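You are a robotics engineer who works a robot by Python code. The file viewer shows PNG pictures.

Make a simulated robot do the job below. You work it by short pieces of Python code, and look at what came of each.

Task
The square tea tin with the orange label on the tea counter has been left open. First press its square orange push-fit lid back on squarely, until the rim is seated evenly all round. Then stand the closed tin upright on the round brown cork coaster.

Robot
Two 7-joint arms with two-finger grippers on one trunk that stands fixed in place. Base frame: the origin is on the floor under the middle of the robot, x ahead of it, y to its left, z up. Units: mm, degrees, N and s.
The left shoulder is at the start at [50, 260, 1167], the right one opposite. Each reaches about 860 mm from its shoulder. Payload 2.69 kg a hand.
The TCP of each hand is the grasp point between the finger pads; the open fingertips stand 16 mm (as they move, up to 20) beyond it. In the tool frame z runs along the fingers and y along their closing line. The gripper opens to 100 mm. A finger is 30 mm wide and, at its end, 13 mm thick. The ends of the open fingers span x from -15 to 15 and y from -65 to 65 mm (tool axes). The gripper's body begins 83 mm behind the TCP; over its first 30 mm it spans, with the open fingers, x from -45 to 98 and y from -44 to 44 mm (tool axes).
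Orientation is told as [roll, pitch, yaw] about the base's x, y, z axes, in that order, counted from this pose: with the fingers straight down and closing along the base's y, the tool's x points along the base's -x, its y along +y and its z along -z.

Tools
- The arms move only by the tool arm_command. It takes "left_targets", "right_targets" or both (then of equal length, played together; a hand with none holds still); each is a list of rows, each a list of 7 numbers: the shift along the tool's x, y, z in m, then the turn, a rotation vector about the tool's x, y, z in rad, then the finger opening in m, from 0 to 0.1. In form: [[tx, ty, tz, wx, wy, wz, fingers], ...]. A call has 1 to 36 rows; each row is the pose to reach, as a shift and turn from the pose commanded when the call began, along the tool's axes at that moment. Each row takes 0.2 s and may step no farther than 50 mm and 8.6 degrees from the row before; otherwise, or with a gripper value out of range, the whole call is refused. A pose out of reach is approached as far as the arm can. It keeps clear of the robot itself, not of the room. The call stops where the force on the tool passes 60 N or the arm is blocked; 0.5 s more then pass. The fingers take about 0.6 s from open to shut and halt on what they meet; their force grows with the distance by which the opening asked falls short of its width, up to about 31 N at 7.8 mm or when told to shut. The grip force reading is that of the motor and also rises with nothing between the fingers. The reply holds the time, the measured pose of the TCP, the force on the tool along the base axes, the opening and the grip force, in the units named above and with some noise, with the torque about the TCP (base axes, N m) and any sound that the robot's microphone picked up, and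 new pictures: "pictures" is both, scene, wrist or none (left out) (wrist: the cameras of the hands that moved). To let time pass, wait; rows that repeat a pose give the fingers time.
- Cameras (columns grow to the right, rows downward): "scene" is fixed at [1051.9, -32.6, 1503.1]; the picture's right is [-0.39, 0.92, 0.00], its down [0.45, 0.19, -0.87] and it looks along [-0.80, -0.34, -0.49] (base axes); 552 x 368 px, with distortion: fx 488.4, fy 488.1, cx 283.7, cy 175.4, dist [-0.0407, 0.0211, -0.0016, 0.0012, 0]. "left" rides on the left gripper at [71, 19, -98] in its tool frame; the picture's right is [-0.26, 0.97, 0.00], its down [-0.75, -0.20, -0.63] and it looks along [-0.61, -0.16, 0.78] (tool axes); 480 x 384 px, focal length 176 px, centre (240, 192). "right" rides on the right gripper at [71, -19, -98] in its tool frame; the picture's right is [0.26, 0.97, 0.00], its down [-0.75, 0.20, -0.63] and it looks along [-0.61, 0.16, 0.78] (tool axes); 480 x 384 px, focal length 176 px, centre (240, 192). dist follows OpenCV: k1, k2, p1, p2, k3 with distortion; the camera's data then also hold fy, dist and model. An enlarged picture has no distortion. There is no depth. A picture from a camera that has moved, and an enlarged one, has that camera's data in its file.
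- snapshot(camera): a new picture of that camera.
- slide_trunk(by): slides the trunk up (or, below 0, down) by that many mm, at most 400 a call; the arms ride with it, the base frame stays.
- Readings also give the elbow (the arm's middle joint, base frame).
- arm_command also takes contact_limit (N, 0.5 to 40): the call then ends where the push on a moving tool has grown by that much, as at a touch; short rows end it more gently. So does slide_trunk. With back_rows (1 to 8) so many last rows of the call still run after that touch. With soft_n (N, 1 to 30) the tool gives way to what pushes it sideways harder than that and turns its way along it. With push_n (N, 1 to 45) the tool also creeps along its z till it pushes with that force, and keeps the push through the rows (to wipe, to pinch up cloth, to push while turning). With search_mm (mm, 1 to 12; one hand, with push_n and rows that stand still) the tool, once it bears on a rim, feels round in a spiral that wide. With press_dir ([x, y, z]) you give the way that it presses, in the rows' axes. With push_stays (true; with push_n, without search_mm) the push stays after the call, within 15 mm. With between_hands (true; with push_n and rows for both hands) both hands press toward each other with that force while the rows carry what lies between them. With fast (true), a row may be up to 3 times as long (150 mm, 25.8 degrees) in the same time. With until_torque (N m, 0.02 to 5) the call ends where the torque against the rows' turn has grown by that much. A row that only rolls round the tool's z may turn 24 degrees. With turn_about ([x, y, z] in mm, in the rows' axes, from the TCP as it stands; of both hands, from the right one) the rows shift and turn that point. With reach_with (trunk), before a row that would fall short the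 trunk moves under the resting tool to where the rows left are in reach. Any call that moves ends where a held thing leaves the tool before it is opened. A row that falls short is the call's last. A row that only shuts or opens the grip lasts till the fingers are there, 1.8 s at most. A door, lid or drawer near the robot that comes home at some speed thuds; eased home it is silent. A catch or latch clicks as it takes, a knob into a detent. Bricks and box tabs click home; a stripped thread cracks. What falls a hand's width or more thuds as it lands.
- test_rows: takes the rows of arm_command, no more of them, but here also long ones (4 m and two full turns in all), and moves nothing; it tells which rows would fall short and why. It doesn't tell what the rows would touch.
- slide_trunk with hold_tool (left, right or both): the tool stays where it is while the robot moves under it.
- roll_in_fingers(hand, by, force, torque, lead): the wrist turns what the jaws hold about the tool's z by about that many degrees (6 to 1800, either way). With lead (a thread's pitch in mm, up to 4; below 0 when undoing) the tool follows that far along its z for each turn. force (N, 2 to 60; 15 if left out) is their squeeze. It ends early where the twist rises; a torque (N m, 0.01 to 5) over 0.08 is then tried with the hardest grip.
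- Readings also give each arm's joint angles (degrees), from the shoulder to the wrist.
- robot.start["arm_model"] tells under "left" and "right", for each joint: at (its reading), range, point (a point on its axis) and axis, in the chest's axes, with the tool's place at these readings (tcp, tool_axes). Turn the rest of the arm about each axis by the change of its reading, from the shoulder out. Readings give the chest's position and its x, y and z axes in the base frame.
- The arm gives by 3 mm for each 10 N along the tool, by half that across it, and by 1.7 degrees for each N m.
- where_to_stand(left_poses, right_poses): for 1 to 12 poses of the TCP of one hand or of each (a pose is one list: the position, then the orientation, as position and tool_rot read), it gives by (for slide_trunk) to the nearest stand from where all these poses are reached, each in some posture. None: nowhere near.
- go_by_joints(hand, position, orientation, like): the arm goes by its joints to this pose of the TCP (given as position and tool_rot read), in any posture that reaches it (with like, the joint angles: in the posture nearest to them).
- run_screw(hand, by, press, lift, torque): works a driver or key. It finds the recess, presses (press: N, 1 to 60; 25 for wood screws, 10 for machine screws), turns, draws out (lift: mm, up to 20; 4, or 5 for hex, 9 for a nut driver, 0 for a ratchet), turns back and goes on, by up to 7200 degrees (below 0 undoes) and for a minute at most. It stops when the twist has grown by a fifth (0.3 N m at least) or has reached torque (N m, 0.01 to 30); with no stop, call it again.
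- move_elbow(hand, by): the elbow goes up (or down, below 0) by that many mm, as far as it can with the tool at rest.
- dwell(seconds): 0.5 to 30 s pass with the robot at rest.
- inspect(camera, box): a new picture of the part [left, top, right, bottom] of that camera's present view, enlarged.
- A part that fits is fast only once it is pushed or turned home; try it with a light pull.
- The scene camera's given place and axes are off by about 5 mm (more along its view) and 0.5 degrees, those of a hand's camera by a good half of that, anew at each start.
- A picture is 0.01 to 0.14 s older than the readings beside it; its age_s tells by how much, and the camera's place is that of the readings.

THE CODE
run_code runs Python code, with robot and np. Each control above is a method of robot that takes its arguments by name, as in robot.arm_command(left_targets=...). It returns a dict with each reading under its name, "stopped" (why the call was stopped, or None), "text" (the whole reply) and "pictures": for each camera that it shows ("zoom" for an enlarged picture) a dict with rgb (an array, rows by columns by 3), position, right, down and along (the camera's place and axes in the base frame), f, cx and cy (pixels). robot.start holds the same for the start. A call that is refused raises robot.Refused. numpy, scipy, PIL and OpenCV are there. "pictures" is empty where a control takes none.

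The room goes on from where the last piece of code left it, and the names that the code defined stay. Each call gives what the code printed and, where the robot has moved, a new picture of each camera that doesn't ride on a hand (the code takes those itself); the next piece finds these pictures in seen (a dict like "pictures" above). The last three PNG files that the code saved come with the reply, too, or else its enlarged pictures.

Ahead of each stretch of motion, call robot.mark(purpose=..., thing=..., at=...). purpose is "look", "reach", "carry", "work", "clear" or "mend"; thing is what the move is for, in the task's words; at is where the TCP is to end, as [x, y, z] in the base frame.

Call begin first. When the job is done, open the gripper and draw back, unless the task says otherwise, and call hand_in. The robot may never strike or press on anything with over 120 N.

Request:
begin()

```text
The code runs in /workdir/runs/start0.
time_s: 0.0
left_position: [376.6, -3.0, 1204.5]
left_tool_rot: [0.0, 0.0, 0.1]
left_contact_force: [0.0, -0.7, -1.0]
left_wrist_torque: [-0.02, 0.02, 0.01]
left_gripper_width: 99.9
left_finger_force: 0.0
left_joint angles: [112.8, 9.7, -73.5, 91.0, -65.9, 108.6, -91.4]
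left_elbow: [352.3, 300.8, 1295.0]
right_position: [274.9, -349.9, 1222.3]
right_tool_rot: [0.0, 0.0, 0.1]
right_contact_force: [-0.1, -0.3, 0.7]
right_wrist_torque: [0.01, 0.0, -0.04]
right_gripper_width: 99.7
right_finger_force: 0.0
right_joint angles: [9.6, 118.8, 29.5, 120.6, -43.8, 104.5, -137.9]
right_elbow: [37.7, -544.6, 1333.8]
trunk travel left (down, up): [-225.0, 98.0]
chest position: [-0.1, 1.2, 1165.6]
chest axes: [[1.0, 0.0002, 0.0], [-0.0002, 1.0, 0.0], [0.0, 0.0, 1.0]]
at 0 s; pictures: scene
```

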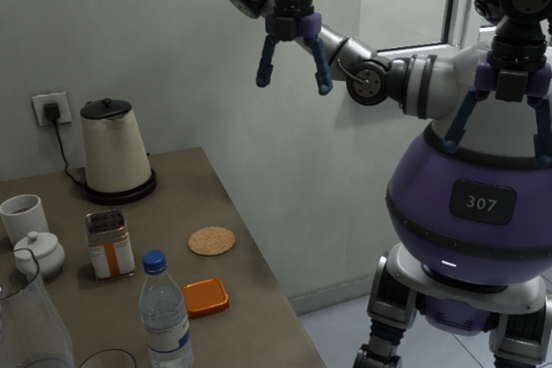

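```python
import numpy as np, cv2, json
from PIL import Image
print(robot.start.keys())
print(robot.start['text'] if 'text' in robot.start else '')
print(json.dumps(robot.start['arm_model'],default=str))
def save(p,name,scale=1):
    im=Image.fromarray(np.asarray(p['rgb']).astype(np.uint8))
    if scale!=1: im=im.resize((int(im.width*scale),int(im.height*scale)),Image.BICUBIC)
    im.save(name)
def info(p): return {k:v for k,v in p.items() if k!='rgb'}
s=robot.snapshot(camera='scene'); S0=s['pictures']['scene']; print(info(S0))
l=robot.snapshot(camera='left'); L0=l['pictures']['left']; print(info(L0))
r=robot.snapshot(camera='right'); R0=r['pictures']['right']; print(info(R0))
save(S0,'s0.png',2);save(L0,'l0.png',2);save(R0,'r0.png',2)
```

```text
dict_keys(['stopped', 'text', 'time_s', 'left_position', 'left_tool_rot', 'left_contact_force', 'left_wrist_torque', 'left_gripper_width', 'left_finger_force', 'left_joint angles', 'left_elbow', 'right_position', 'right_tool_rot', 'right_contact_force', 'right_wrist_torque', 'right_gripper_width', 'right_finger_force', 'right_joint angles', 'right_elbow', 'trunk travel left (down, up)', 'chest position', 'chest axes', 'pictures', 'arm_model'])
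time_s: 0.0
left_position: [376.6, -3.0, 1204.5]
left_tool_rot: [0.0, 0.0, 0.1]
left_contact_force: [0.0, -0.7, -1.0]
left_wrist_torque: [-0.02, 0.02, 0.01]
left_gripper_width: 99.9
left_finger_force: 0.0
left_joint angles: [112.8, 9.7, -73.5, 91.0, -65.9, 108.6, -91.4]
left_elbow: [352.3, 300.8, 1295.0]
right_position: [274.9, -349.9, 1222.3]
right_tool_rot: [0.0, 0.0, 0.1]
right_contact_force: [-0.1, -0.3, 0.7]
right_wrist_torque: [0.01, 0.0, -0.04]
right_gripper_width: 99.7
right_finger_force: 0.0
right_joint angles: [9.6, 118.8, 29.5, 120.6, -43.8, 104.5, -137.9]
right_elbow: [37.7, -544.6, 1333.8]
trunk travel left (down, up): [-225.0, 98.0]
chest position: [-0.1, 1.2, 1165.6]
chest axes: [[1.0, 0.0002, 0.0], [-0.0002, 1.0, 0.0], [0.0, 0.0, 1.0]]
{"left": {"at": [112.75, 9.74, -73.47, 90.95, -65.93, 108.57, -91.43], "range": [[-66.0, 170.0], [-23.0, 147.0], [-147.0, 147.0], [2.0, 144.0], [-164.0, 164.0], [-115.0, 115.0], [-172.0, 172.0]], "point": [[50.0, 191.4, 0.0], [50.0, 260.0, 0.0], [140.0, 276.7, 37.7], [350.7, 296.9, 132.3], [371.4, 203.0, 172.7], [376.7, -3.2, 242.0], [376.7, -3.2, 187.0]], "axis": [[0.0, -1.0, 0.0], [-0.3868, 0.0, 0.9222], [-0.9089, -0.1692, -0.3812], [0.4152, -0.2805, -0.8654], [-0.0243, 0.9475, -0.3188], [0.9997, 0.0257, 0.0], [0.0, 0.0003, 1.0]], "slides": [false, false, false, false, false, false, false], "tcp": [376.7, -3.3, 37.0], "tool_axes": [[-1.0, -0.0008, 0.0], [-0.0008, 1.0, -0.0003], [0.0, -0.0003, -1.0]]}, "right": {"at": [9.65, 118.76, 29.45, 120.57, -43.8, 104.49, -137.92], "range": [[-66.0, 170.0], [-23.0, 147.0], [-147.0, 147.0], [2.0, 144.0], [-164.0, 164.0], [-115.0, 115.0], [-172.0, 172.0]], "point": [[50.0, -191.4, 0.0], [50.0, -260.0, 0.0], [42.0, -346.8, 47.0], [39.1, -544.6, 167.9], [119.3, -490.8, 207.5], [275.5, -349.4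, 262.0], [275.5, -349.4, 207.0]], "axis": [[0.0, -1.0, 0.0], [-0.9859, 0.0, -0.1676], [-0.0806, -0.8767, 0.4743], [-0.6126, 0.4189, 0.6702], [0.718, 0.6495, 0.2503], [-0.6709, 0.7416, 0.0001], [0.0, 0.0001, -1.0]], "slides": [false, false, false, false, false, false, false], "tcp": [275.5, -349.4, 57.0], "tool_axes": [[-1.0, -0.0009, 0.0], [-0.0009, 1.0, 0.0001], [0.0, 0.0001, -1.0]]}}
{'position': array([1051.9,  -32.6, 1503.1]), 'right': array([-0.3944,  0.9189,  0.    ]), 'down': array([ 0.4493,  0.1929, -0.8723]), 'along': array([-0.8016, -0.3441, -0.489 ]), 'f': 488.4, 'cx': 283.7, 'cy': 175.4, 'fy': 488.1, 'dist': array([-0.0407,  0.0211, -0.0016,  0.0012,  0.    ]), 'model': 'radial', 'age_s': 0.092}
{'position': array([ 306.2,   17. , 1302.5]), 'right': array([ 0.2575,  0.9663, -0.0011]), 'down': array([ 0.7506, -0.1993,  0.6299]), 'along': array([ 0.6085, -0.163 , -0.7767]), 'f': 175.6, 'cx': 240.0, 'cy': 192.0, 'age_s': 0.019}
{'position': array([ 205.1, -369.1, 1321.7]), 'right': array([-2.582e-01,  9.661e-01,  3.000e-04]), 'down': array([0.7506, 0.2005, 0.6297]), 'along': array([ 0.6082,  0.1629, -0.7768]), 'f': 175.6, 'cx': 240.0, 'cy': 192.0, 'age_s': 0.039}
at 0 s; pictures: s0.png, l0.png, r0.png
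```

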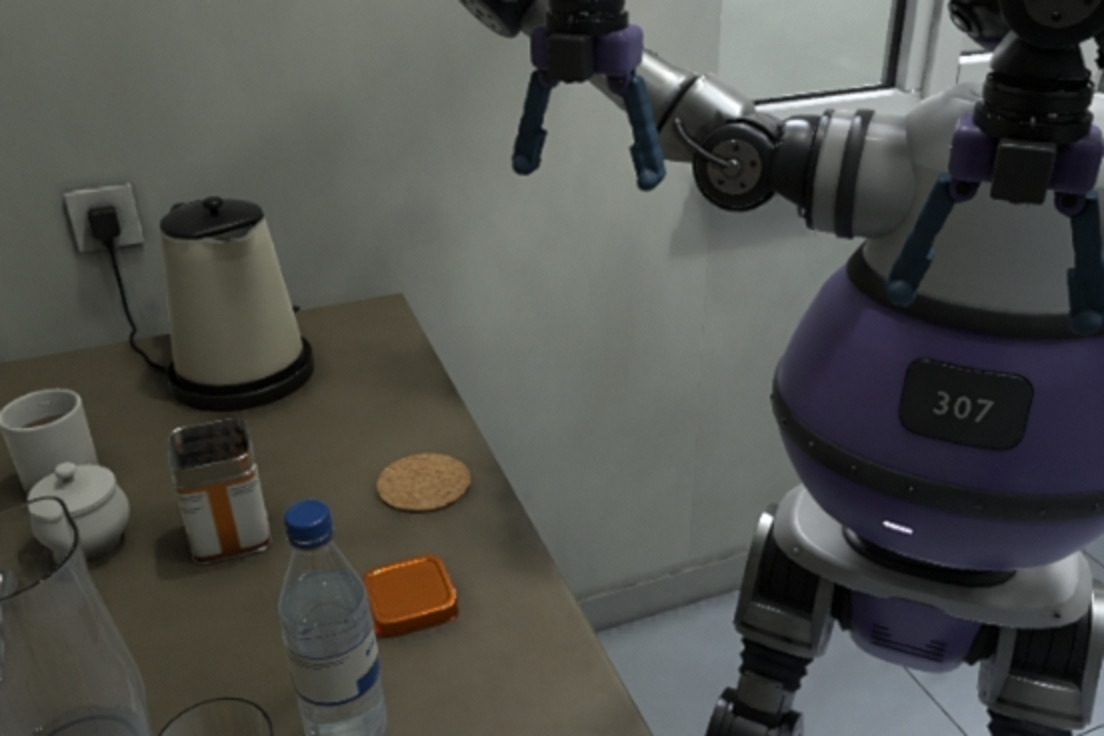

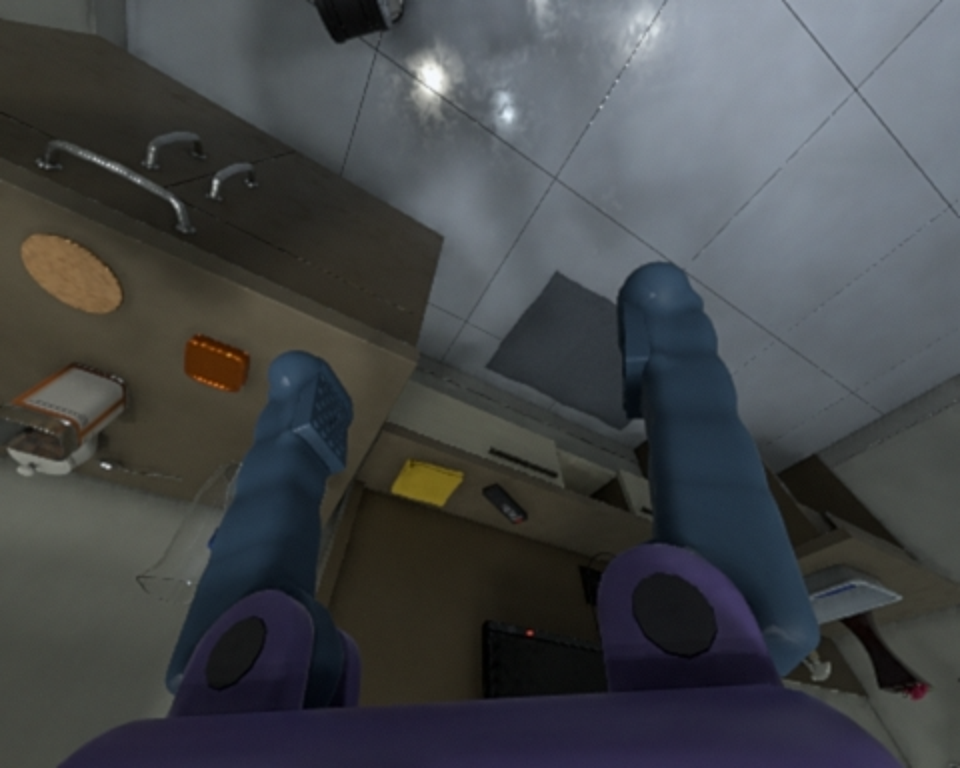

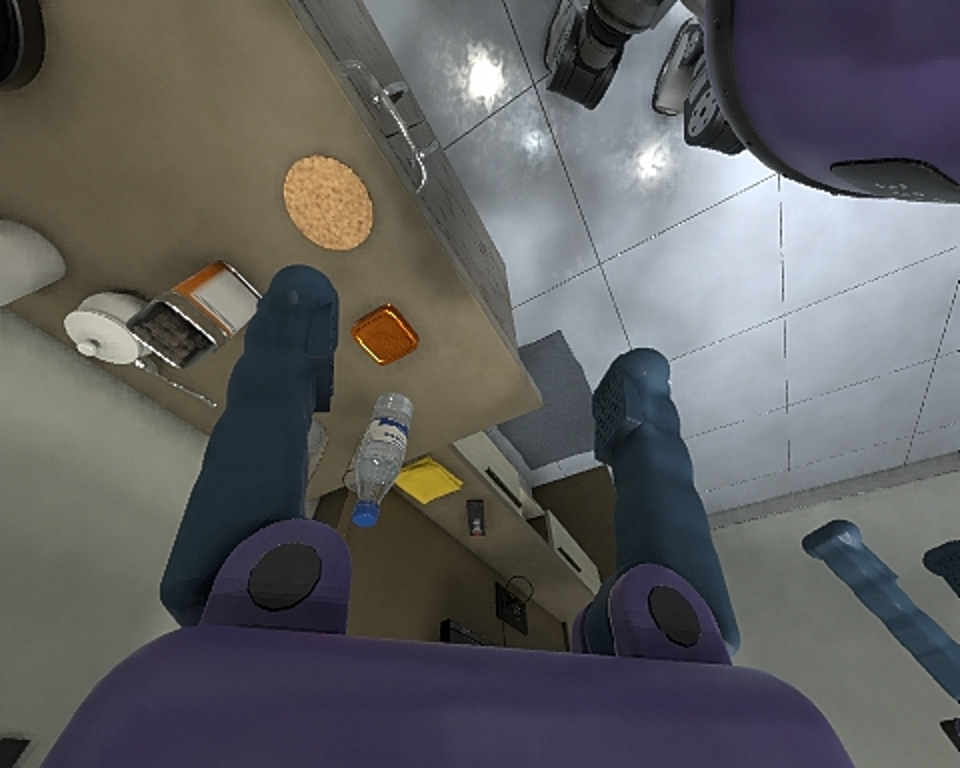

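```python
Z={}
def zoom(cam,box,name):
    r=robot.inspect(camera=cam,box=box); p=r['pictures']['zoom']; Z[name]=p; save(p,name+'.png'); print(name,p['rgb'].shape,info(p)); return p
zoom('scene',[70,195,162,290],'zs_tin')
zoom('scene',[160,260,252,335],'zs_lid')
zoom('scene',[165,205,257,275],'zs_co')
```

```text
zs_tin (372, 552, 3) {'position': array([1051.9,  -32.6, 1503.1]), 'right': array([-0.3944,  0.9189,  0.    ]), 'down': array([ 0.4493,  0.1929, -0.8723]), 'along': array([-0.8016, -0.3441, -0.489 ]), 'f': 1886.4, 'cx': 929.2, 'cy': -76.2, 'age_s': 0.092}
zs_lid (372, 552, 3) {'position': array([1051.9,  -32.6, 1503.1]), 'right': array([-0.3944,  0.9189,  0.    ]), 'down': array([ 0.4493,  0.1929, -0.8723]), 'along': array([-0.8016, -0.3441, -0.489 ]), 'f': 2384.4, 'cx': 658.2, 'cy': -414.4, 'age_s': 0.092}
zs_co (372, 552, 3) {'position': array([1051.9,  -32.6, 1503.1]), 'right': array([-0.3944,  0.9189,  0.    ]), 'down': array([ 0.4493,  0.1929, -0.8723]), 'along': array([-0.8016, -0.3441, -0.489 ]), 'f': 2577.6, 'cx': 661.5, 'cy': -156.8, 'age_s': 0.092}
at 0 s; pictures: zs_tin.png, zs_lid.png, zs_co.png
```

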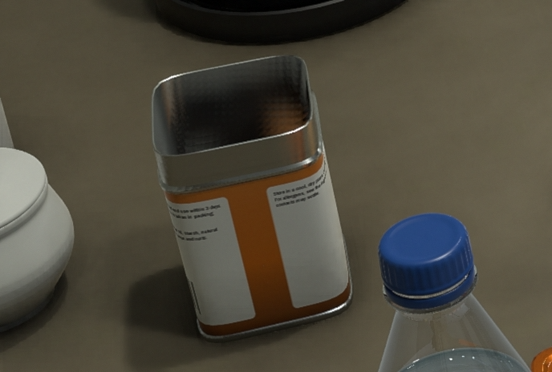

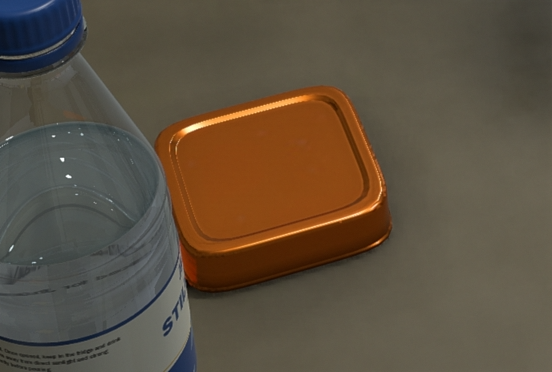

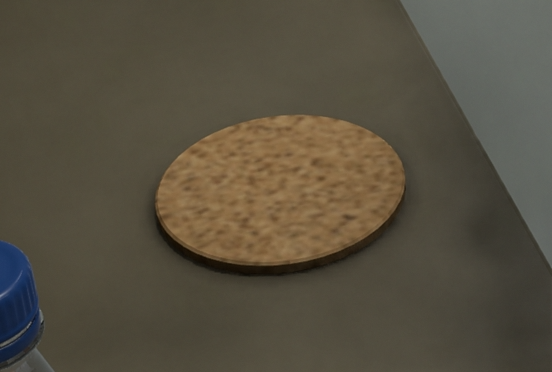

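```python
zoom('right',[55,115,145,195],'zr_tin')
zoom('right',[155,135,230,200],'zr_lid')
zoom('right',[125,65,205,135],'zr_co')
```

```text
zr_tin (384, 480, 3) {'position': array([ 205.1, -369.1, 1321.7]), 'right': array([-2.582e-01,  9.661e-01,  3.000e-04]), 'down': array([0.7506, 0.2005, 0.6297]), 'along': array([ 0.6082,  0.1629, -0.7768]), 'f': 842.6, 'cx': 912.0, 'cy': 369.6, 'age_s': 0.039}
zr_lid (384, 480, 3) {'position': array([ 205.1, -369.1, 1321.7]), 'right': array([-2.582e-01,  9.661e-01,  3.000e-04]), 'down': array([0.7506, 0.2005, 0.6297]), 'along': array([ 0.6082,  0.1629, -0.7768]), 'f': 1037.1, 'cx': 520.6, 'cy': 336.7, 'age_s': 0.039}
zr_co (384, 480, 3) {'position': array([ 205.1, -369.1, 1321.7]), 'right': array([-2.582e-01,  9.661e-01,  3.000e-04]), 'down': array([0.7506, 0.2005, 0.6297]), 'along': array([ 0.6082,  0.1629, -0.7768]), 'f': 963.0, 'cx': 651.4, 'cy': 696.7, 'age_s': 0.039}
at 0 s; pictures: zr_tin.png, zr_lid.png, zr_co.png
```

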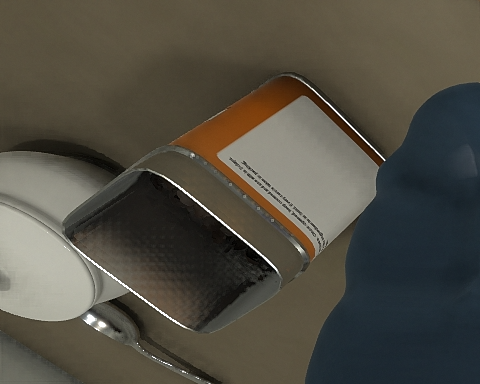

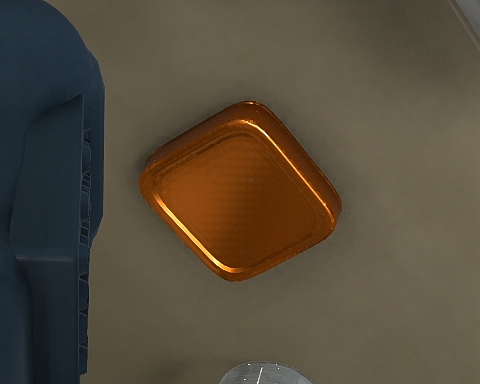

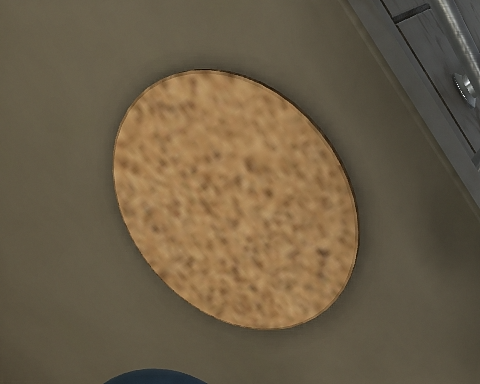

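```python
zoom('left',[0,170,80,245],'zl_tin')
zoom('left',[75,150,145,210],'zl_lid')
zoom('left',[0,105,80,170],'zl_co')
```

```text
zl_tin (384, 480, 3) {'position': array([ 306.2,   17. , 1302.5]), 'right': array([ 0.2575,  0.9663, -0.0011]), 'down': array([ 0.7506, -0.1993,  0.6299]), 'along': array([ 0.6085, -0.163 , -0.7767]), 'f': 898.8, 'cx': 1228.8, 'cy': 112.6, 'age_s': 0.019}
zl_lid (384, 480, 3) {'position': array([ 306.2,   17. , 1302.5]), 'right': array([ 0.2575,  0.9663, -0.0011]), 'down': array([ 0.7506, -0.1993,  0.6299]), 'along': array([ 0.6085, -0.163 , -0.7767]), 'f': 1123.5, 'cx': 1072.0, 'cy': 268.8, 'age_s': 0.019}
zl_co (384, 480, 3) {'position': array([ 306.2,   17. , 1302.5]), 'right': array([ 0.2575,  0.9663, -0.0011]), 'down': array([ 0.7506, -0.1993,  0.6299]), 'along': array([ 0.6085, -0.163 , -0.7767]), 'f': 1037.1, 'cx': 1417.8, 'cy': 514.0, 'age_s': 0.019}
at 0 s; pictures: zl_tin.png, zl_lid.png, zl_co.png
```

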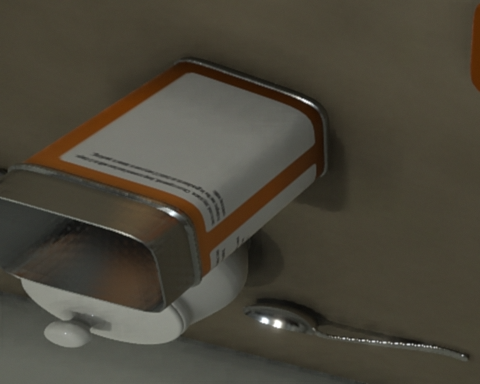

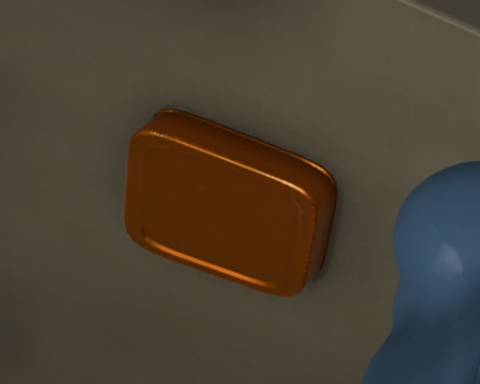

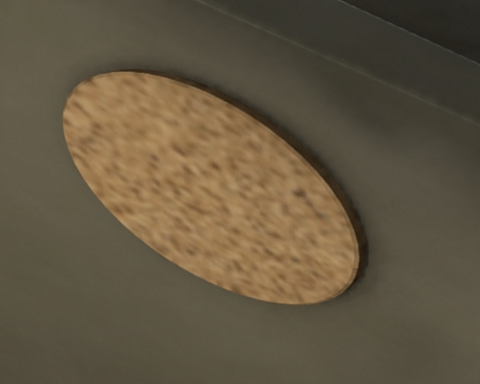

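```python
def ray(p,u,v):
    if 'dist' in p and p.get('dist') is not None and np.any(p['dist']):
        K=np.array([[p['f'],0,p['cx']],[0,p.get('fy',p['f']),p['cy']],[0,0,1]])
        x,y=cv2.undistortPoints(np.array([[[u,v]]],float),K,np.array(p['dist'])).ravel()
    else: x=(u-p['cx'])/p['f']; y=(v-p['cy'])/p['f']
    d=x*np.array(p['right'])+y*np.array(p['down'])+np.array(p['along'])
    return np.array(p['position'],float),d/np.linalg.norm(d)
def tri(*obs):
    A=np.zeros((3,3));b=np.zeros(3);rs=[ray(*o) for o in obs]
    for o,d in rs:
        M=np.eye(3)-np.outer(d,d);A+=M;b+=M@o
    x=np.linalg.solve(A,b)
    return x.round(1),[round(float(np.linalg.norm(np.cross(x-o,d))),1) for o,d in rs]
def onz(p,u,v,z):
    o,d=ray(p,u,v); return o+d*(z-o[2])/d[2]
def proj(p,X):
    X=np.atleast_2d(X)-np.array(p['position'])
    x=X@np.array(p['right']);y=X@np.array(p['down']);z=X@np.array(p['along'])
    x=x/z;y=y/z
    if p.get('dist') is not None and 'dist' in p:
        k1,k2,p1,p2,k3=p['dist'];r2=x*x+y*y;f=1+k1*r2+k2*r2**2+k3*r2**3
        x,y=x*f+2*p1*x*y+p2*(r2+2*x*x),y*f+p1*(r2+2*y*y)+2*p2*x*y
    return np.c_[p['f']*x+p['cx'],p.get('fy',p['f'])*y+p['cy']]
print('coaster',tri((Z['zs_co'],280,189),(Z['zr_co'],235,199),(Z['zl_co'],212,188)))
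print('coaster mark',tri((Z['zs_co'],348,217),(Z['zr_co'],323,254),(Z['zl_co'],299,193)))
print('lid',tri((Z['zs_lid'],268,168),(Z['zr_lid'],236,199),(Z['zl_lid'],220,212)))
print('tin top',tri((Z['zs_tin'],232,105),(Z['zr_tin'],172,250)))
print('cap',tri((S0,154,259),(R0,182.5,259)))
```

```text
coaster (array([ 338.9, -511.7,  875.6]), [7.1, 2.3, 5.1])
coaster mark (array([ 349.8, -473.9,  880. ]), [6.7, 2.4, 4.7])
lid (array([ 498. , -432.3,  886.9]), [5.9, 1.9, 4.4])
tin top (array([ 489.9, -646. ,  979.8]), [3.8, 3.8])
cap (array([ 642.7, -402.1, 1080.8]), [1.7, 1.7])
at 0 s; pictures: none, as the robot has not moved
```

```python
def ortho(p,c,z,half=70,res=0.25):
    n=int(2*half/res); g=(np.arange(n)-n/2)*res
    # image: up = +x, left = +y
    XX=c[0]-g[:,None]+0*g[None,:]; YY=c[1]-g[None,:]+0*g[:,None]
    uv=proj(p,np.c_[XX.ravel(),YY.ravel(),np.full(n*n,z)]).astype(np.float32)
    im=cv2.remap(np.asarray(p['rgb']).astype(np.uint8),uv[:,0].reshape(n,n),uv[:,1].reshape(n,n),cv2.INTER_CUBIC)
    im=im.copy()
    for k in range(-int(half//10),int(half//10)+1):
        q=int(n/2+k*10/res)
        for j in range(-int(half//10),int(half//10)+1):
            cv2.circle(im,(q,int(n/2+j*10/res)),1 if (k or j) else 3,(0,255,0),-1)
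    return im
def gam(im,g=0.7): return (255*(im/255.)**g).astype(np.uint8)
a=np.hstack([ortho(Z[k],(498,-432),887,60) for k in ['zs_lid','zr_lid','zl_lid']])
b=np.hstack([ortho(Z[k],(490,-646),980,60) for k in ['zs_tin','zr_tin','zl_tin']])
Image.fromarray(gam(np.vstack([a,b]))).save('o.png')
c=np.hstack([ortho(Z[k],(339,-512),876,60) for k in ['zs_co','zr_co','zl_co']])
Image.fromarray(gam(c)).save('o2.png')
Image.fromarray(gam(ortho(S0,(500,-550),870,400,0.8))).save('o3.png')
```

```text
at 0 s; pictures: o.png, o2.png, o3.png
```

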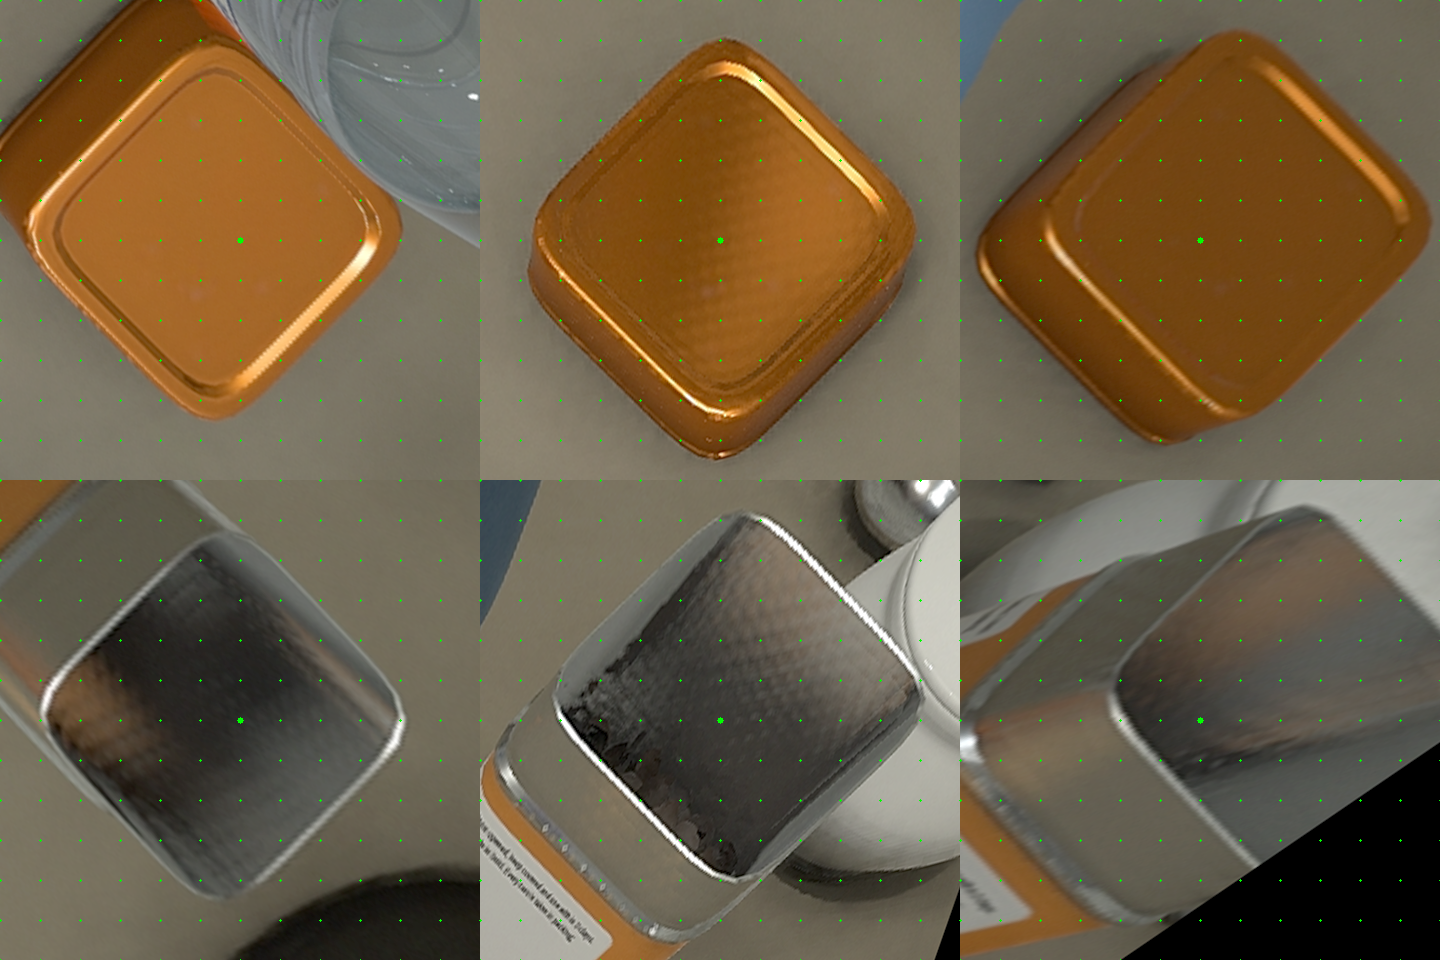

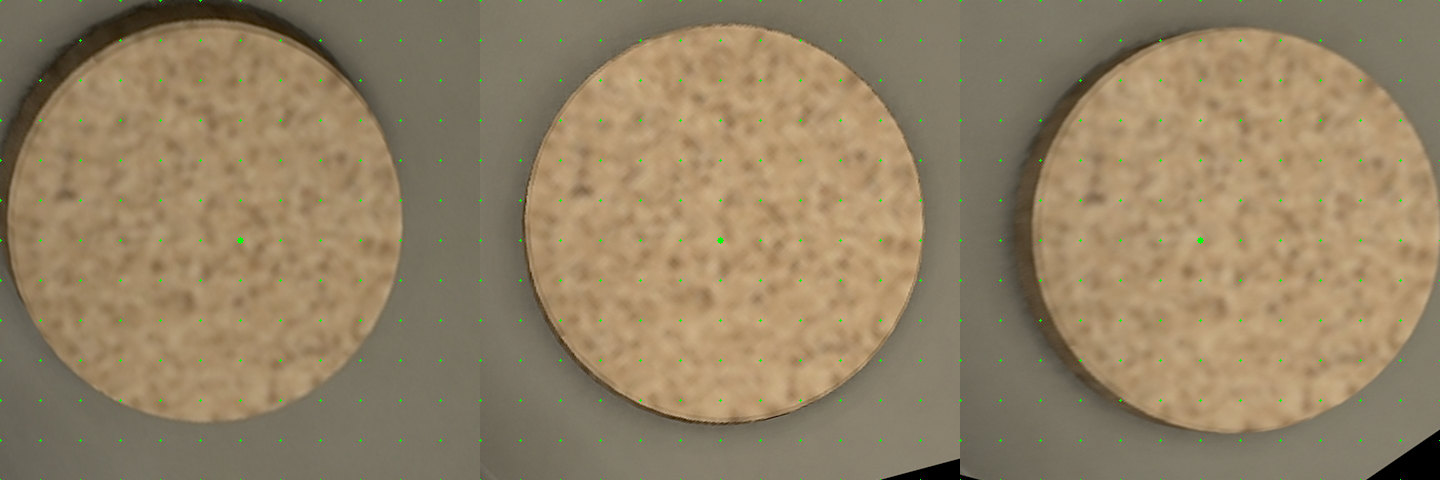

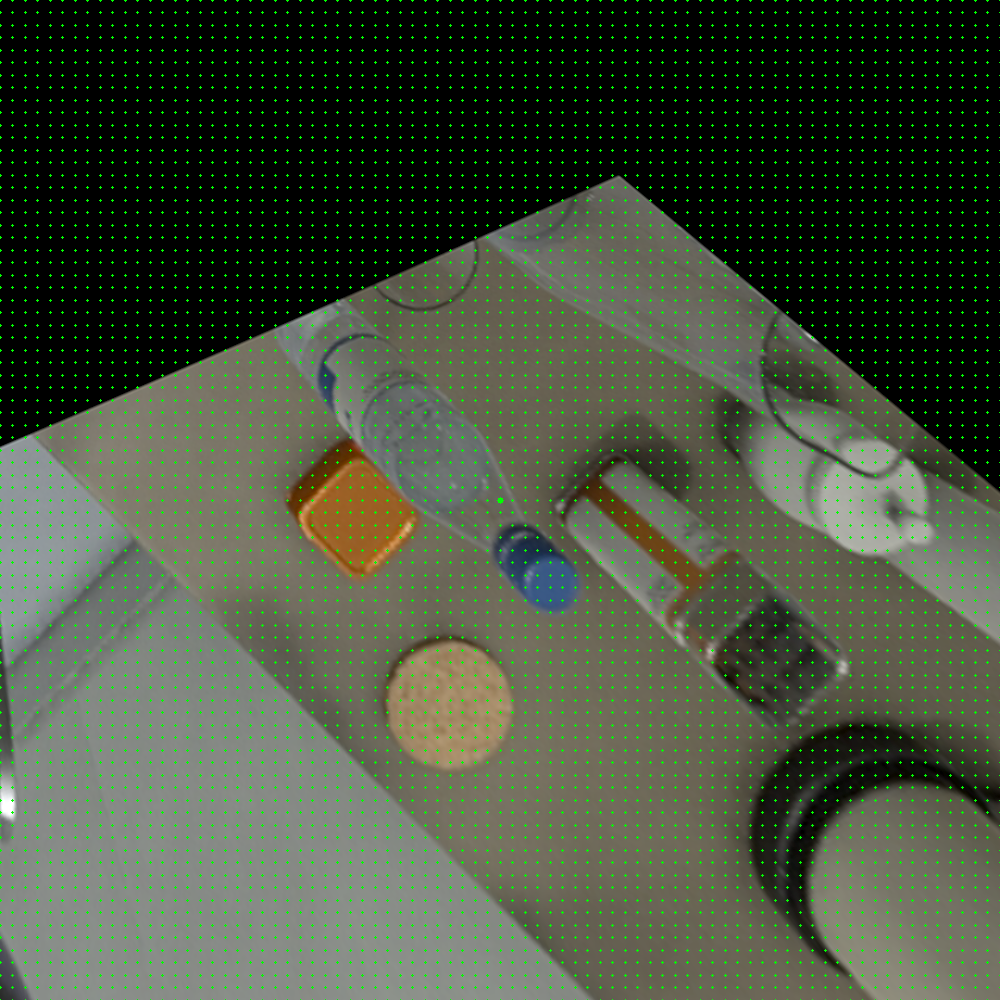

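```python
from scipy.spatial.transform import Rotation as Rot, Slerp
RB=np.diag([-1.,1,-1])
def Rof(rpy): return Rot.from_euler('xyz',rpy,degrees=True).as_matrix()@RB
def rpyof(R): return Rot.from_matrix(R@RB).as_euler('xyz',degrees=True)
cmd={'p':np.array(robot.start['right_position'],float),'R':Rof(robot.start['right_tool_rot']),'g':0.1}
def rows_from(ps,Rs,gs):
    out=[]
    for p,R,g in zip(ps,Rs,gs):
        t=cmd['R'].T@(np.array(p)-cmd['p'])/1000
        w=Rot.from_matrix(cmd['R'].T@R).as_rotvec()
        out.append([*map(float,t),*map(float,w),float(g)])
    return out
def ease(n):
    t=np.arange(1,n+1)/n
    return 0.5-0.5*np.cos(np.pi*t)
def plan(ctrl,rpy=None,g=None,vmax=42,n=None,gwin=(0,1),rwin=(0,1)):
    # Bezier through control points from the commanded pose, eased in arc length
    P=np.array([cmd['p']]+[np.array(c,float) for c in ctrl])
    t=np.linspace(0,1,400)[:,None,None]; Q=np.repeat(P[None],400,0)
    while Q.shape[1]>1: Q=Q[:,:-1]*(1-t)+Q[:,1:]*t
    Q=Q[:,0]; s=np.r_[0,np.cumsum(np.linalg.norm(np.diff(Q,axis=0),axis=1))]
    R1=cmd['R'] if rpy is None else Rof(rpy)
    ang=np.degrees(Rot.from_matrix(cmd['R'].T@R1).magnitude())
    if n is None: n=int(max(2,np.ceil(s[-1]*np.pi/2/vmax),np.ceil(ang*np.pi/2/7.5/(rwin[1]-rwin[0]))))
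    e=ease(n)
    ps=np.array([[np.interp(x*s[-1],s,Q[:,k]) for k in range(3)] for x in e]) if s[-1]>1e-6 else np.repeat(P[:1],n,0)
    sl=Slerp([0,1],Rot.from_matrix([cmd['R'],R1]))
    Rs=sl(np.clip((e-rwin[0])/(rwin[1]-rwin[0]),0,1)).as_matrix()
    g1=cmd['g'] if g is None else g
    gs=cmd['g']+(g1-cmd['g'])*np.clip((np.arange(1,n+1)/n-gwin[0])/(gwin[1]-gwin[0]),0,1)
    return list(ps),list(Rs),list(gs)
def brief(r):
    print({k:r[k] for k in r if k.startswith('right_') or k in('stopped','time_s','chest position')})
    ex=[l for l in r['text'].split('\n') if not l.startswith(('left_','right_','chest','trunk','time_s'))]
    if ex: print(ex)
def run(pl,**kw):
    ps,Rs,gs=pl
    r=robot.arm_command(right_targets=rows_from(ps,Rs,gs),**kw)
    if r['stopped'] is None and 'push_n' not in kw:
        cmd['p']=np.array(ps[-1],float);cmd['R']=Rs[-1]
    else:
        cmd['p']=np.array(r['right_position'],float);cmd['R']=Rof(r['right_tool_rot'])
    cmd['g']=gs[-1]
    brief(r); return r
print(robot.where_to_stand(right_poses=[[501,-433,885,0,0,-46],[495,-647,1030,0,0,-46],[495,-647,940,0,0,-46],[343,-513,945,0,0,-46],[343,-513,1080,0,0,-46]])['text'])
pl=plan([[470,-422,1130],[501,-433,975]],[0,0,-46])
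print(len(pl[0]),robot.test_rows(right_targets=rows_from(*pl))['text'])
seq=[[501,-433,975],[501,-433,888],[501,-433,1020],[495,-647,1020],[495,-647,940],[343,-513,960]]
print(robot.test_rows(right_targets=rows_from(seq,[Rof([0,0,-46])]*6,[0.1]*6))['text'])
```

```text
by: 0.0
14 every row is in reach
every row is in reach
at 0 s; pictures: scene
```

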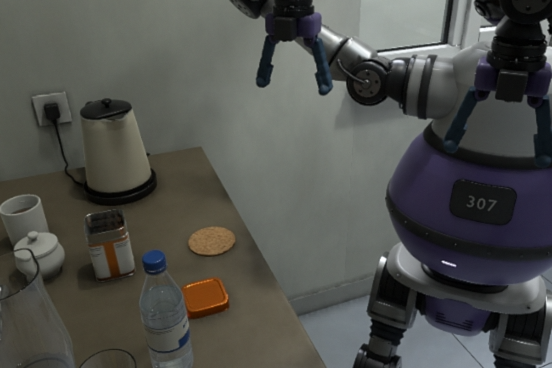

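```python
def tiles(cam,w=160,h=128,W=480,H=384):
    out=[]
    for y in range(0,H,h):
        for x in range(0,W,w):
            out.append(robot.inspect(camera=cam,box=[x,y,min(x+w,W),min(y+h,H)])['pictures']['zoom'])
    return out
st0=robot.snapshot(camera='right')
T0=tiles('right')
robot.mark(purpose='reach',thing='square orange lid',at=[501,-433,888])
r=run(pl,pictures='wrist')
st1=robot.snapshot(camera='right');R1=st1['pictures']['right'];print(info(R1));save(R1,'r1.png',2)
```

```text
{'stopped': None, 'time_s': 3.2, 'right_position': [501.1, -432.1, 977.7], 'right_tool_rot': [0.2, 0.1, -46.1], 'right_contact_force': [0.1, -0.9, -0.6], 'right_wrist_torque': [0.01, -0.02, -0.01], 'right_gripper_width': 99.7, 'right_finger_force': 0.1, 'right_joint angles': [-43.7, 131.6, 21.7, 91.2, -58.0, 63.0, -117.0], 'right_elbow': [216.8, -503.7, 1319.1], 'chest position': [-0.2, 1.2, 1165.7]}
["right joints allow a turn about the tool's z of: [300.0, -60.0]"]
{'position': array([ 437.9, -396.7, 1074.2]), 'right': array([0.518 , 0.8553, 0.003 ]), 'down': array([ 0.6636, -0.4041,  0.6295]), 'along': array([ 0.5398, -0.3242, -0.777 ]), 'f': 175.6, 'cx': 240.0, 'cy': 192.0, 'age_s': 0.025}
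at 3 s; pictures: scene, r1.png
```

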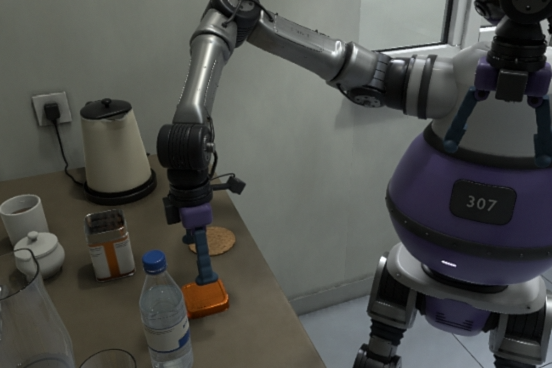

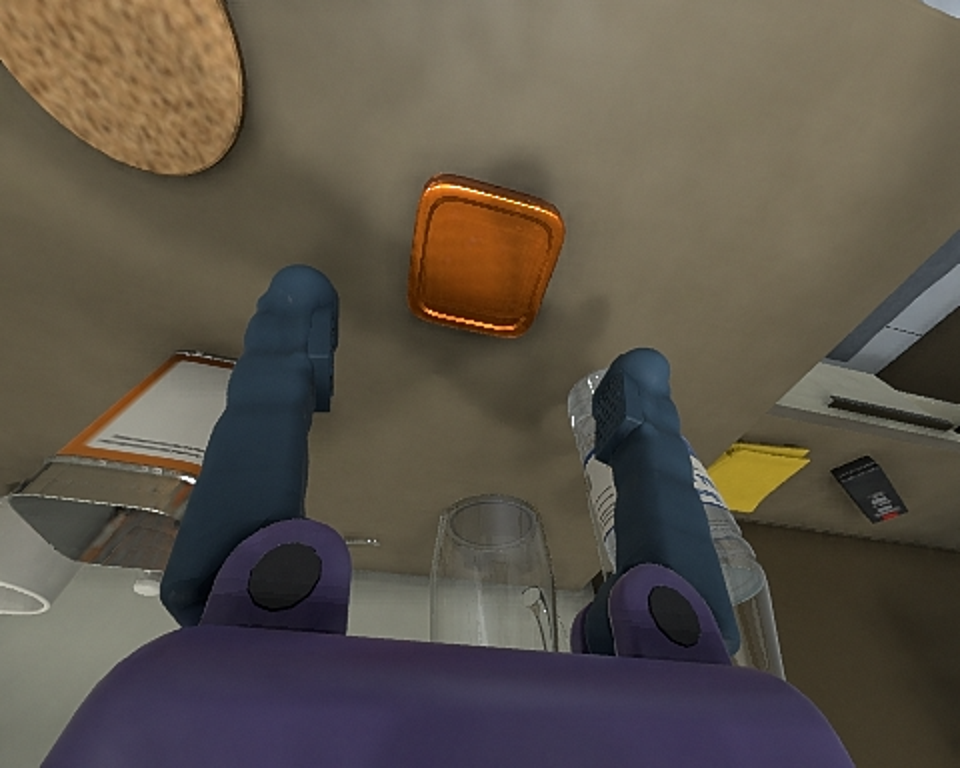

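```python
T1=tiles('right')
zoom('right',[0,165,125,290],'z1_tin')
zoom('right',[0,0,130,100],'z1_co')
zoom('right',[190,80,300,175],'z1_lid')
for i in range(3):
    s=robot.snapshot(camera='right'); print(s['right_position'],s['right_tool_rot'],s['pictures']['right']['position'],s['pictures']['right']['along'])
```

```text
z1_tin (384, 480, 3) {'position': array([ 437.9, -396.7, 1074.2]), 'right': array([0.518 , 0.8553, 0.003 ]), 'down': array([ 0.6636, -0.4041,  0.6295]), 'along': array([ 0.5398, -0.3242, -0.777 ]), 'f': 539.3, 'cx': 737.3, 'cy': 82.9, 'age_s': 0.025}
z1_co (384, 480, 3) {'position': array([ 437.9, -396.7, 1074.2]), 'right': array([0.518 , 0.8553, 0.003 ]), 'down': array([ 0.6636, -0.4041,  0.6295]), 'along': array([ 0.5398, -0.3242, -0.777 ]), 'f': 648.2, 'cx': 886.2, 'cy': 708.9, 'age_s': 0.025}
z1_lid (384, 480, 3) {'position': array([ 437.9, -396.7, 1074.2]), 'right': array([0.518 , 0.8553, 0.003 ]), 'down': array([ 0.6636, -0.4041,  0.6295]), 'along': array([ 0.5398, -0.3242, -0.777 ]), 'f': 709.6, 'cx': 219.8, 'cy': 452.7, 'age_s': 0.025}
Traceback (most recent call last):
  File "code9", line 6, in <module>
    s=robot.snapshot(camera='right'); print(s['right_position'],s['right_tool_rot'],s['pictures']['right']['position'],s['pictures']['right']['along'])
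                                            ~^^^^^^^^^^^^^^^^^^
KeyError: 'right_position'
at 3 s; pictures: z1_tin.png, z1_co.png, z1_lid.png
```

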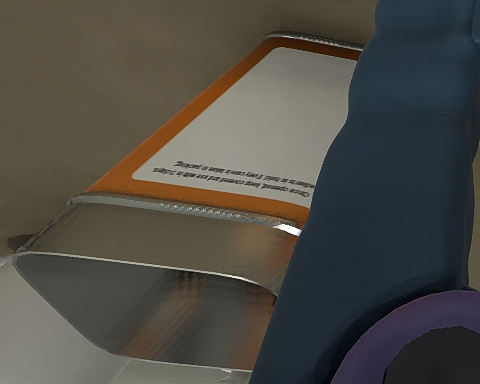

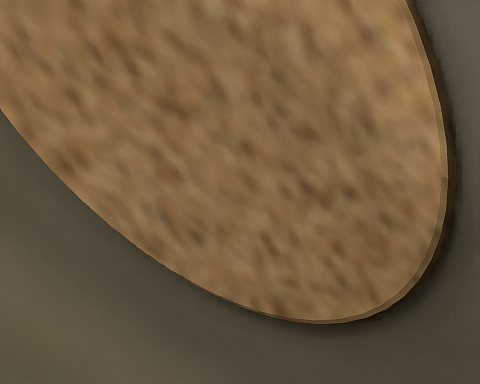

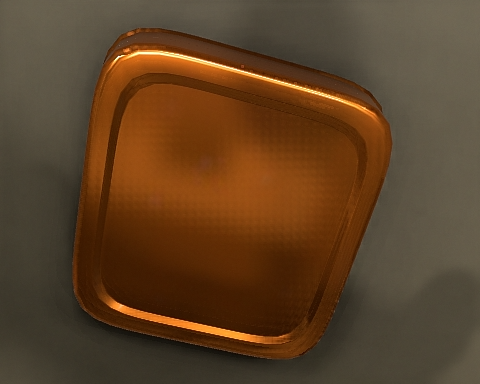

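```python
from scipy.optimize import least_squares
from scipy.spatial import ConvexHull
from scipy import ndimage as ndi
def satmap(p):
    im=np.asarray(p['rgb']).astype(float); return (im[...,0]-im[...,2])/(im[...,0]+im[...,2]+10)
def outline(p,thr,seed,excl=None,step=4):
    s=ndi.gaussian_filter(satmap(p),0.7); m=ndi.binary_fill_holes(ndi.binary_closing(np.pad(s>thr,6,mode='edge'),iterations=2))[6:-6,6:-6]
    lab,_=ndi.label(m); m=lab==lab[seed[1],seed[0]]
    up=cv2.resize(m.astype(np.uint8),None,fx=2,fy=2,interpolation=cv2.INTER_NEAREST)
    c=max(cv2.findContours(up,cv2.RETR_EXTERNAL,cv2.CHAIN_APPROX_NONE)[0],key=len)[:,0].astype(float)
    c=(c+0.5)/2
    H,W=m.shape; k=(c[:,0]>3)&(c[:,1]>3)&(c[:,0]<W-3)&(c[:,1]<H-3)
    if excl: k&=~excl(c)
    return c[k][::step*2]
OL={'zs_lid':outline(Z['zs_lid'],0.45,(270,170),lambda c:c[:,0]<195),
'zr_lid':outline(Z['zr_lid'],0.42,(236,199)),'zl_lid':outline(Z['zl_lid'],0.42,(220,212)),'z1_lid':outline(Z['z1_lid'],0.42,(230,200))}
OC={k:outline(Z[k],0.25,sd) for k,sd in [('zs_co',(280,189)),('zr_co',(235,199)),('zl_co',(212,188)),('z1_co',(250,150))]}
def draw(k,pts=None,curves=(),sc=1):
    p=Z[k] if isinstance(k,str) else k
    im=gam(np.asarray(p['rgb'])); im=cv2.resize(im,None,fx=sc,fy=sc,interpolation=cv2.INTER_CUBIC)
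    if pts is not None:
        for q in pts: cv2.circle(im,(int(q[0]*sc),int(q[1]*sc)),1,(0,255,0),-1)
    for c in curves: cv2.polylines(im,[np.round((np.array(c)*sc-0.5)*16).astype(np.int32)],True,(0,255,255),1,cv2.LINE_AA,4)
    return im
def sheet(ims,name,cols=2):
    h=max(i.shape[0] for i in ims);w=max(i.shape[1] for i in ims);rows=-(-len(ims)//cols)
    S=np.zeros((h*rows,w*cols,3),np.uint8)
    for n,i in enumerate(ims): S[n//cols*h:n//cols*h+i.shape[0],n%cols*w:n%cols*w+i.shape[1]]=i
    Image.fromarray(S).save(name)
sheet([draw(k,v) for k,v in OL.items()],'a.png');sheet([draw(k,v) for k,v in OC.items()],'b.png')
```

```text
at 3 s; pictures: a.png, b.png
```

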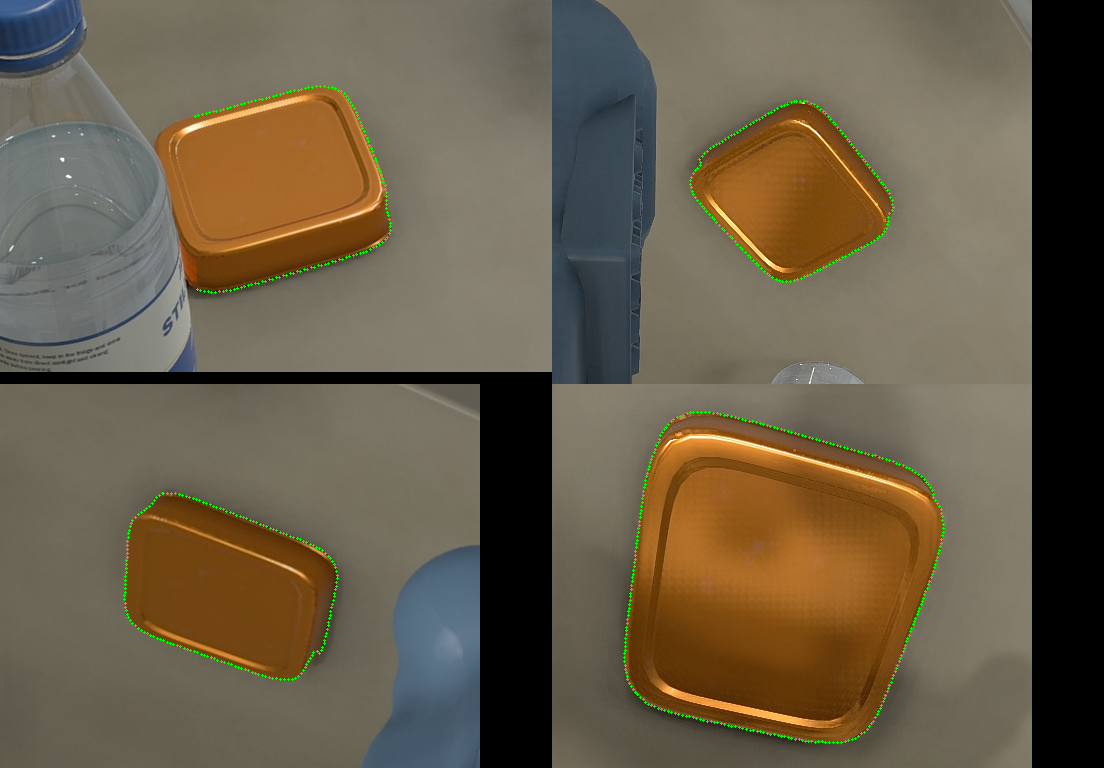

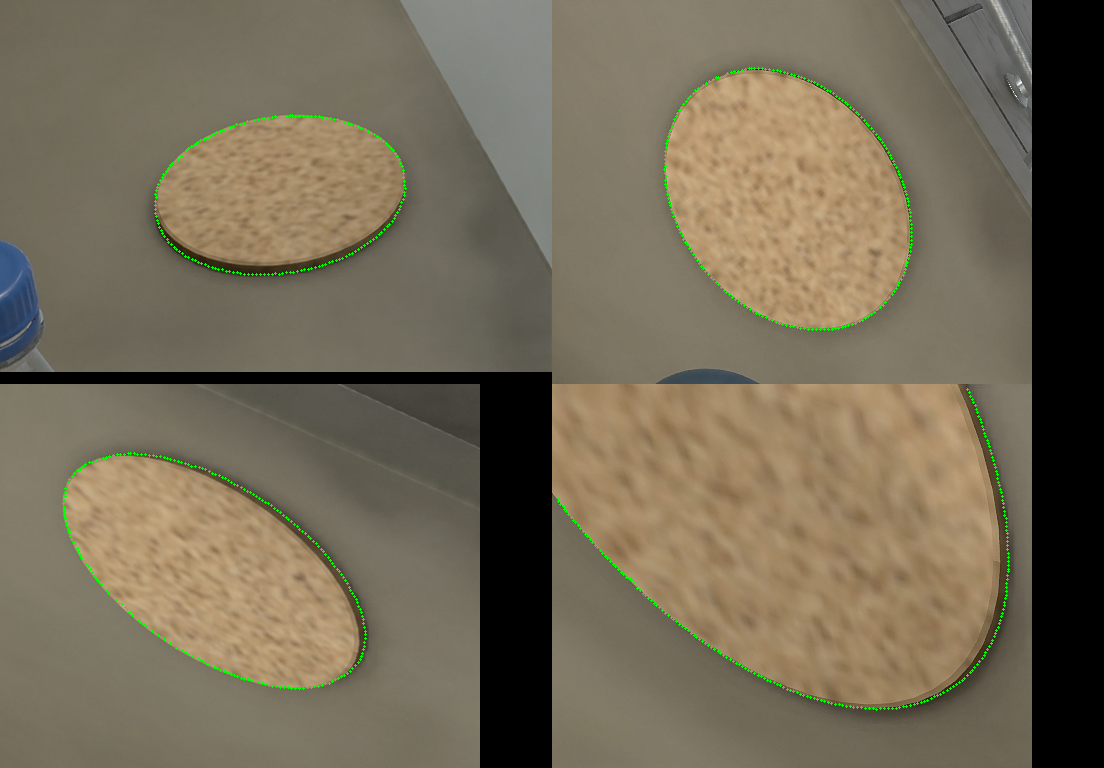

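```python
def rsq(cx,cy,z,a,r,yaw,n=10,b=None):
    b=a if b is None else b
    pts=[]
    for k,(sx,sy) in enumerate([(1,1),(-1,1),(-1,-1),(1,-1)]):
        t=np.radians(np.linspace(90*k,90*k+90,n))
        pts.append(np.c_[sx*(a-r)+r*np.cos(t),sy*(b-r)+r*np.sin(t)])
    P=np.vstack(pts);c,s=np.cos(np.radians(yaw)),np.sin(np.radians(yaw))
    return np.c_[cx+c*P[:,0]-s*P[:,1],cy+s*P[:,0]+c*P[:,1],np.full(len(P),z)]
def circ(cx,cy,z,r,n=72):
    t=np.linspace(0,2*np.pi,n,endpoint=False);return np.c_[cx+r*np.cos(t),cy+r*np.sin(t),np.full(n,z)]
def adj(p,e,e2=None):
    A=np.c_[p['right'],p['down'],p['along']];U,_,Vt=np.linalg.svd(A);A=U@Vt
    pos=np.array(p['position'])+A@e[:3]; B=A@Rot.from_rotvec(np.radians(e[3:6])).as_matrix()
    if e2 is not None: pos=pos+e2[:3];B=Rot.from_rotvec(np.radians(e2[3:6])).as_matrix()@B
    q=dict(p);q.update(position=pos,right=B[:,0],down=B[:,1],along=B[:,2]);return q
def hull(uv): return uv[ConvexHull(uv).vertices]
def sd_hull(uv,pts):
    eq=ConvexHull(uv).equations; return (pts@eq[:,:2].T+eq[:,2]).max(1)
def lidpts(x,y,z0,yaw,a,r,h,bead):
    return np.vstack([rsq(x,y,z0+0.8,a+bead,r+bead,yaw),rsq(x,y,z0+h-1.5,a,r,yaw),rsq(x,y,z0+h-0.4,a-0.5,r-0.5,yaw),rsq(x,y,z0+h,a-1.5,r-1.5,yaw)])
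camof=lambda k:{'s':'s','r':'r','l':'l'}.get(k[1],'r')
def unpack(v):
    return dict(s=v[0:6],r=v[6:12],l=v[12:18],zt=v[18],lid=v[19:26],co=v[26:30],p0=v[30:36],p1=v[36:42])
def camfix(k,u): return adj(Z[k],u[camof(k)],{'r':u['p0'],'1':u['p1']}.get(k[1]))
def res(v):
    u=unpack(v);out=[]
    x,y,yaw,a,r,h,bead=u['lid'];L=lidpts(x,y,u['zt'],yaw,a,r,h,bead)
    for k,p in OL.items(): out.append(sd_hull(proj(camfix(k,u),L),p)*0.4)
    x,y,r,h=u['co'];C=np.vstack([circ(x,y,u['zt']+0.3,r),circ(x,y,u['zt']+h-0.7,r),circ(x,y,u['zt']+h,r-0.7)])
    for k,p in OC.items(): out.append(sd_hull(proj(camfix(k,u),C),p)*0.4)
    out+= [u['s']/np.array([3,3,5,.35,.35,.35]),u['r']/np.array([1.7,1.7,2.5,.2,.2,.2]),u['l']/np.array([1.7,1.7,2.5,.2,.2,.2]),u['p0']/np.array([.5,.5,.5,.1,.1,.1]),u['p1']/np.array([.5,.5,.5,.1,.1,.1]),[(bead-0.7)/0.3]]
    return np.concatenate(out)
v0=np.r_[np.zeros(18),870,501,-433,-46,37.5,11,19,0.7,343,-513,50,5,np.zeros(12)]
f=least_squares(res,v0,loss='soft_l1');U=unpack(f.x)
np.set_printoptions(precision=2,suppress=True,linewidth=150)
sd=unpack(np.sqrt(np.diag(np.linalg.inv(f.jac.T@f.jac))))
for k in U: print(k,U[k],sd[k])
print(np.sqrt(np.mean(f.fun**2))/0.4)
a=np.hstack([ortho(camfix(k,U),(493,-647),980,60) for k in ['zs_tin','zr_tin']])
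b=np.hstack([ortho(camfix(k,U),(493,-647),980,60) for k in ['zl_tin','z1_tin']])
Image.fromarray(gam(np.vstack([a,b]))).save('o.png')
```

```text
s [ 3.89 -5.89  3.84 -0.23 -0.59  0.44] [3.4  3.75 3.18 0.17 0.19 0.22]
r [ 0.38  0.74 -0.62 -0.1  -0.04  0.28] [1.06 1.4  2.01 0.13 0.13 0.2 ]
l [ 0.09 -0.75  4.6  -0.1   0.1   0.23] [1.42 1.56 2.62 0.12 0.16 0.16]
zt 872.5988007551878 2.202942157896
lid [ 501.15 -432.55  -45.26   37.86   14.81   17.53    0.86] [1.34 1.17 0.24 0.16 0.27 0.29 0.13]
co [ 343.74 -512.1    49.92    4.44] [1.25 1.12 0.14 0.31]
p0 [-0.05 -0.06  0.13  0.01 -0.05 -0.07] [0.49 0.49 0.5  0.09 0.1  0.09]
p1 [ 0.12  0.02 -0.07  0.03  0.01  0.02] [0.51 0.49 0.48 0.09 0.09 0.08]
0.6938969335343665
at 3 s; pictures: o.png
```

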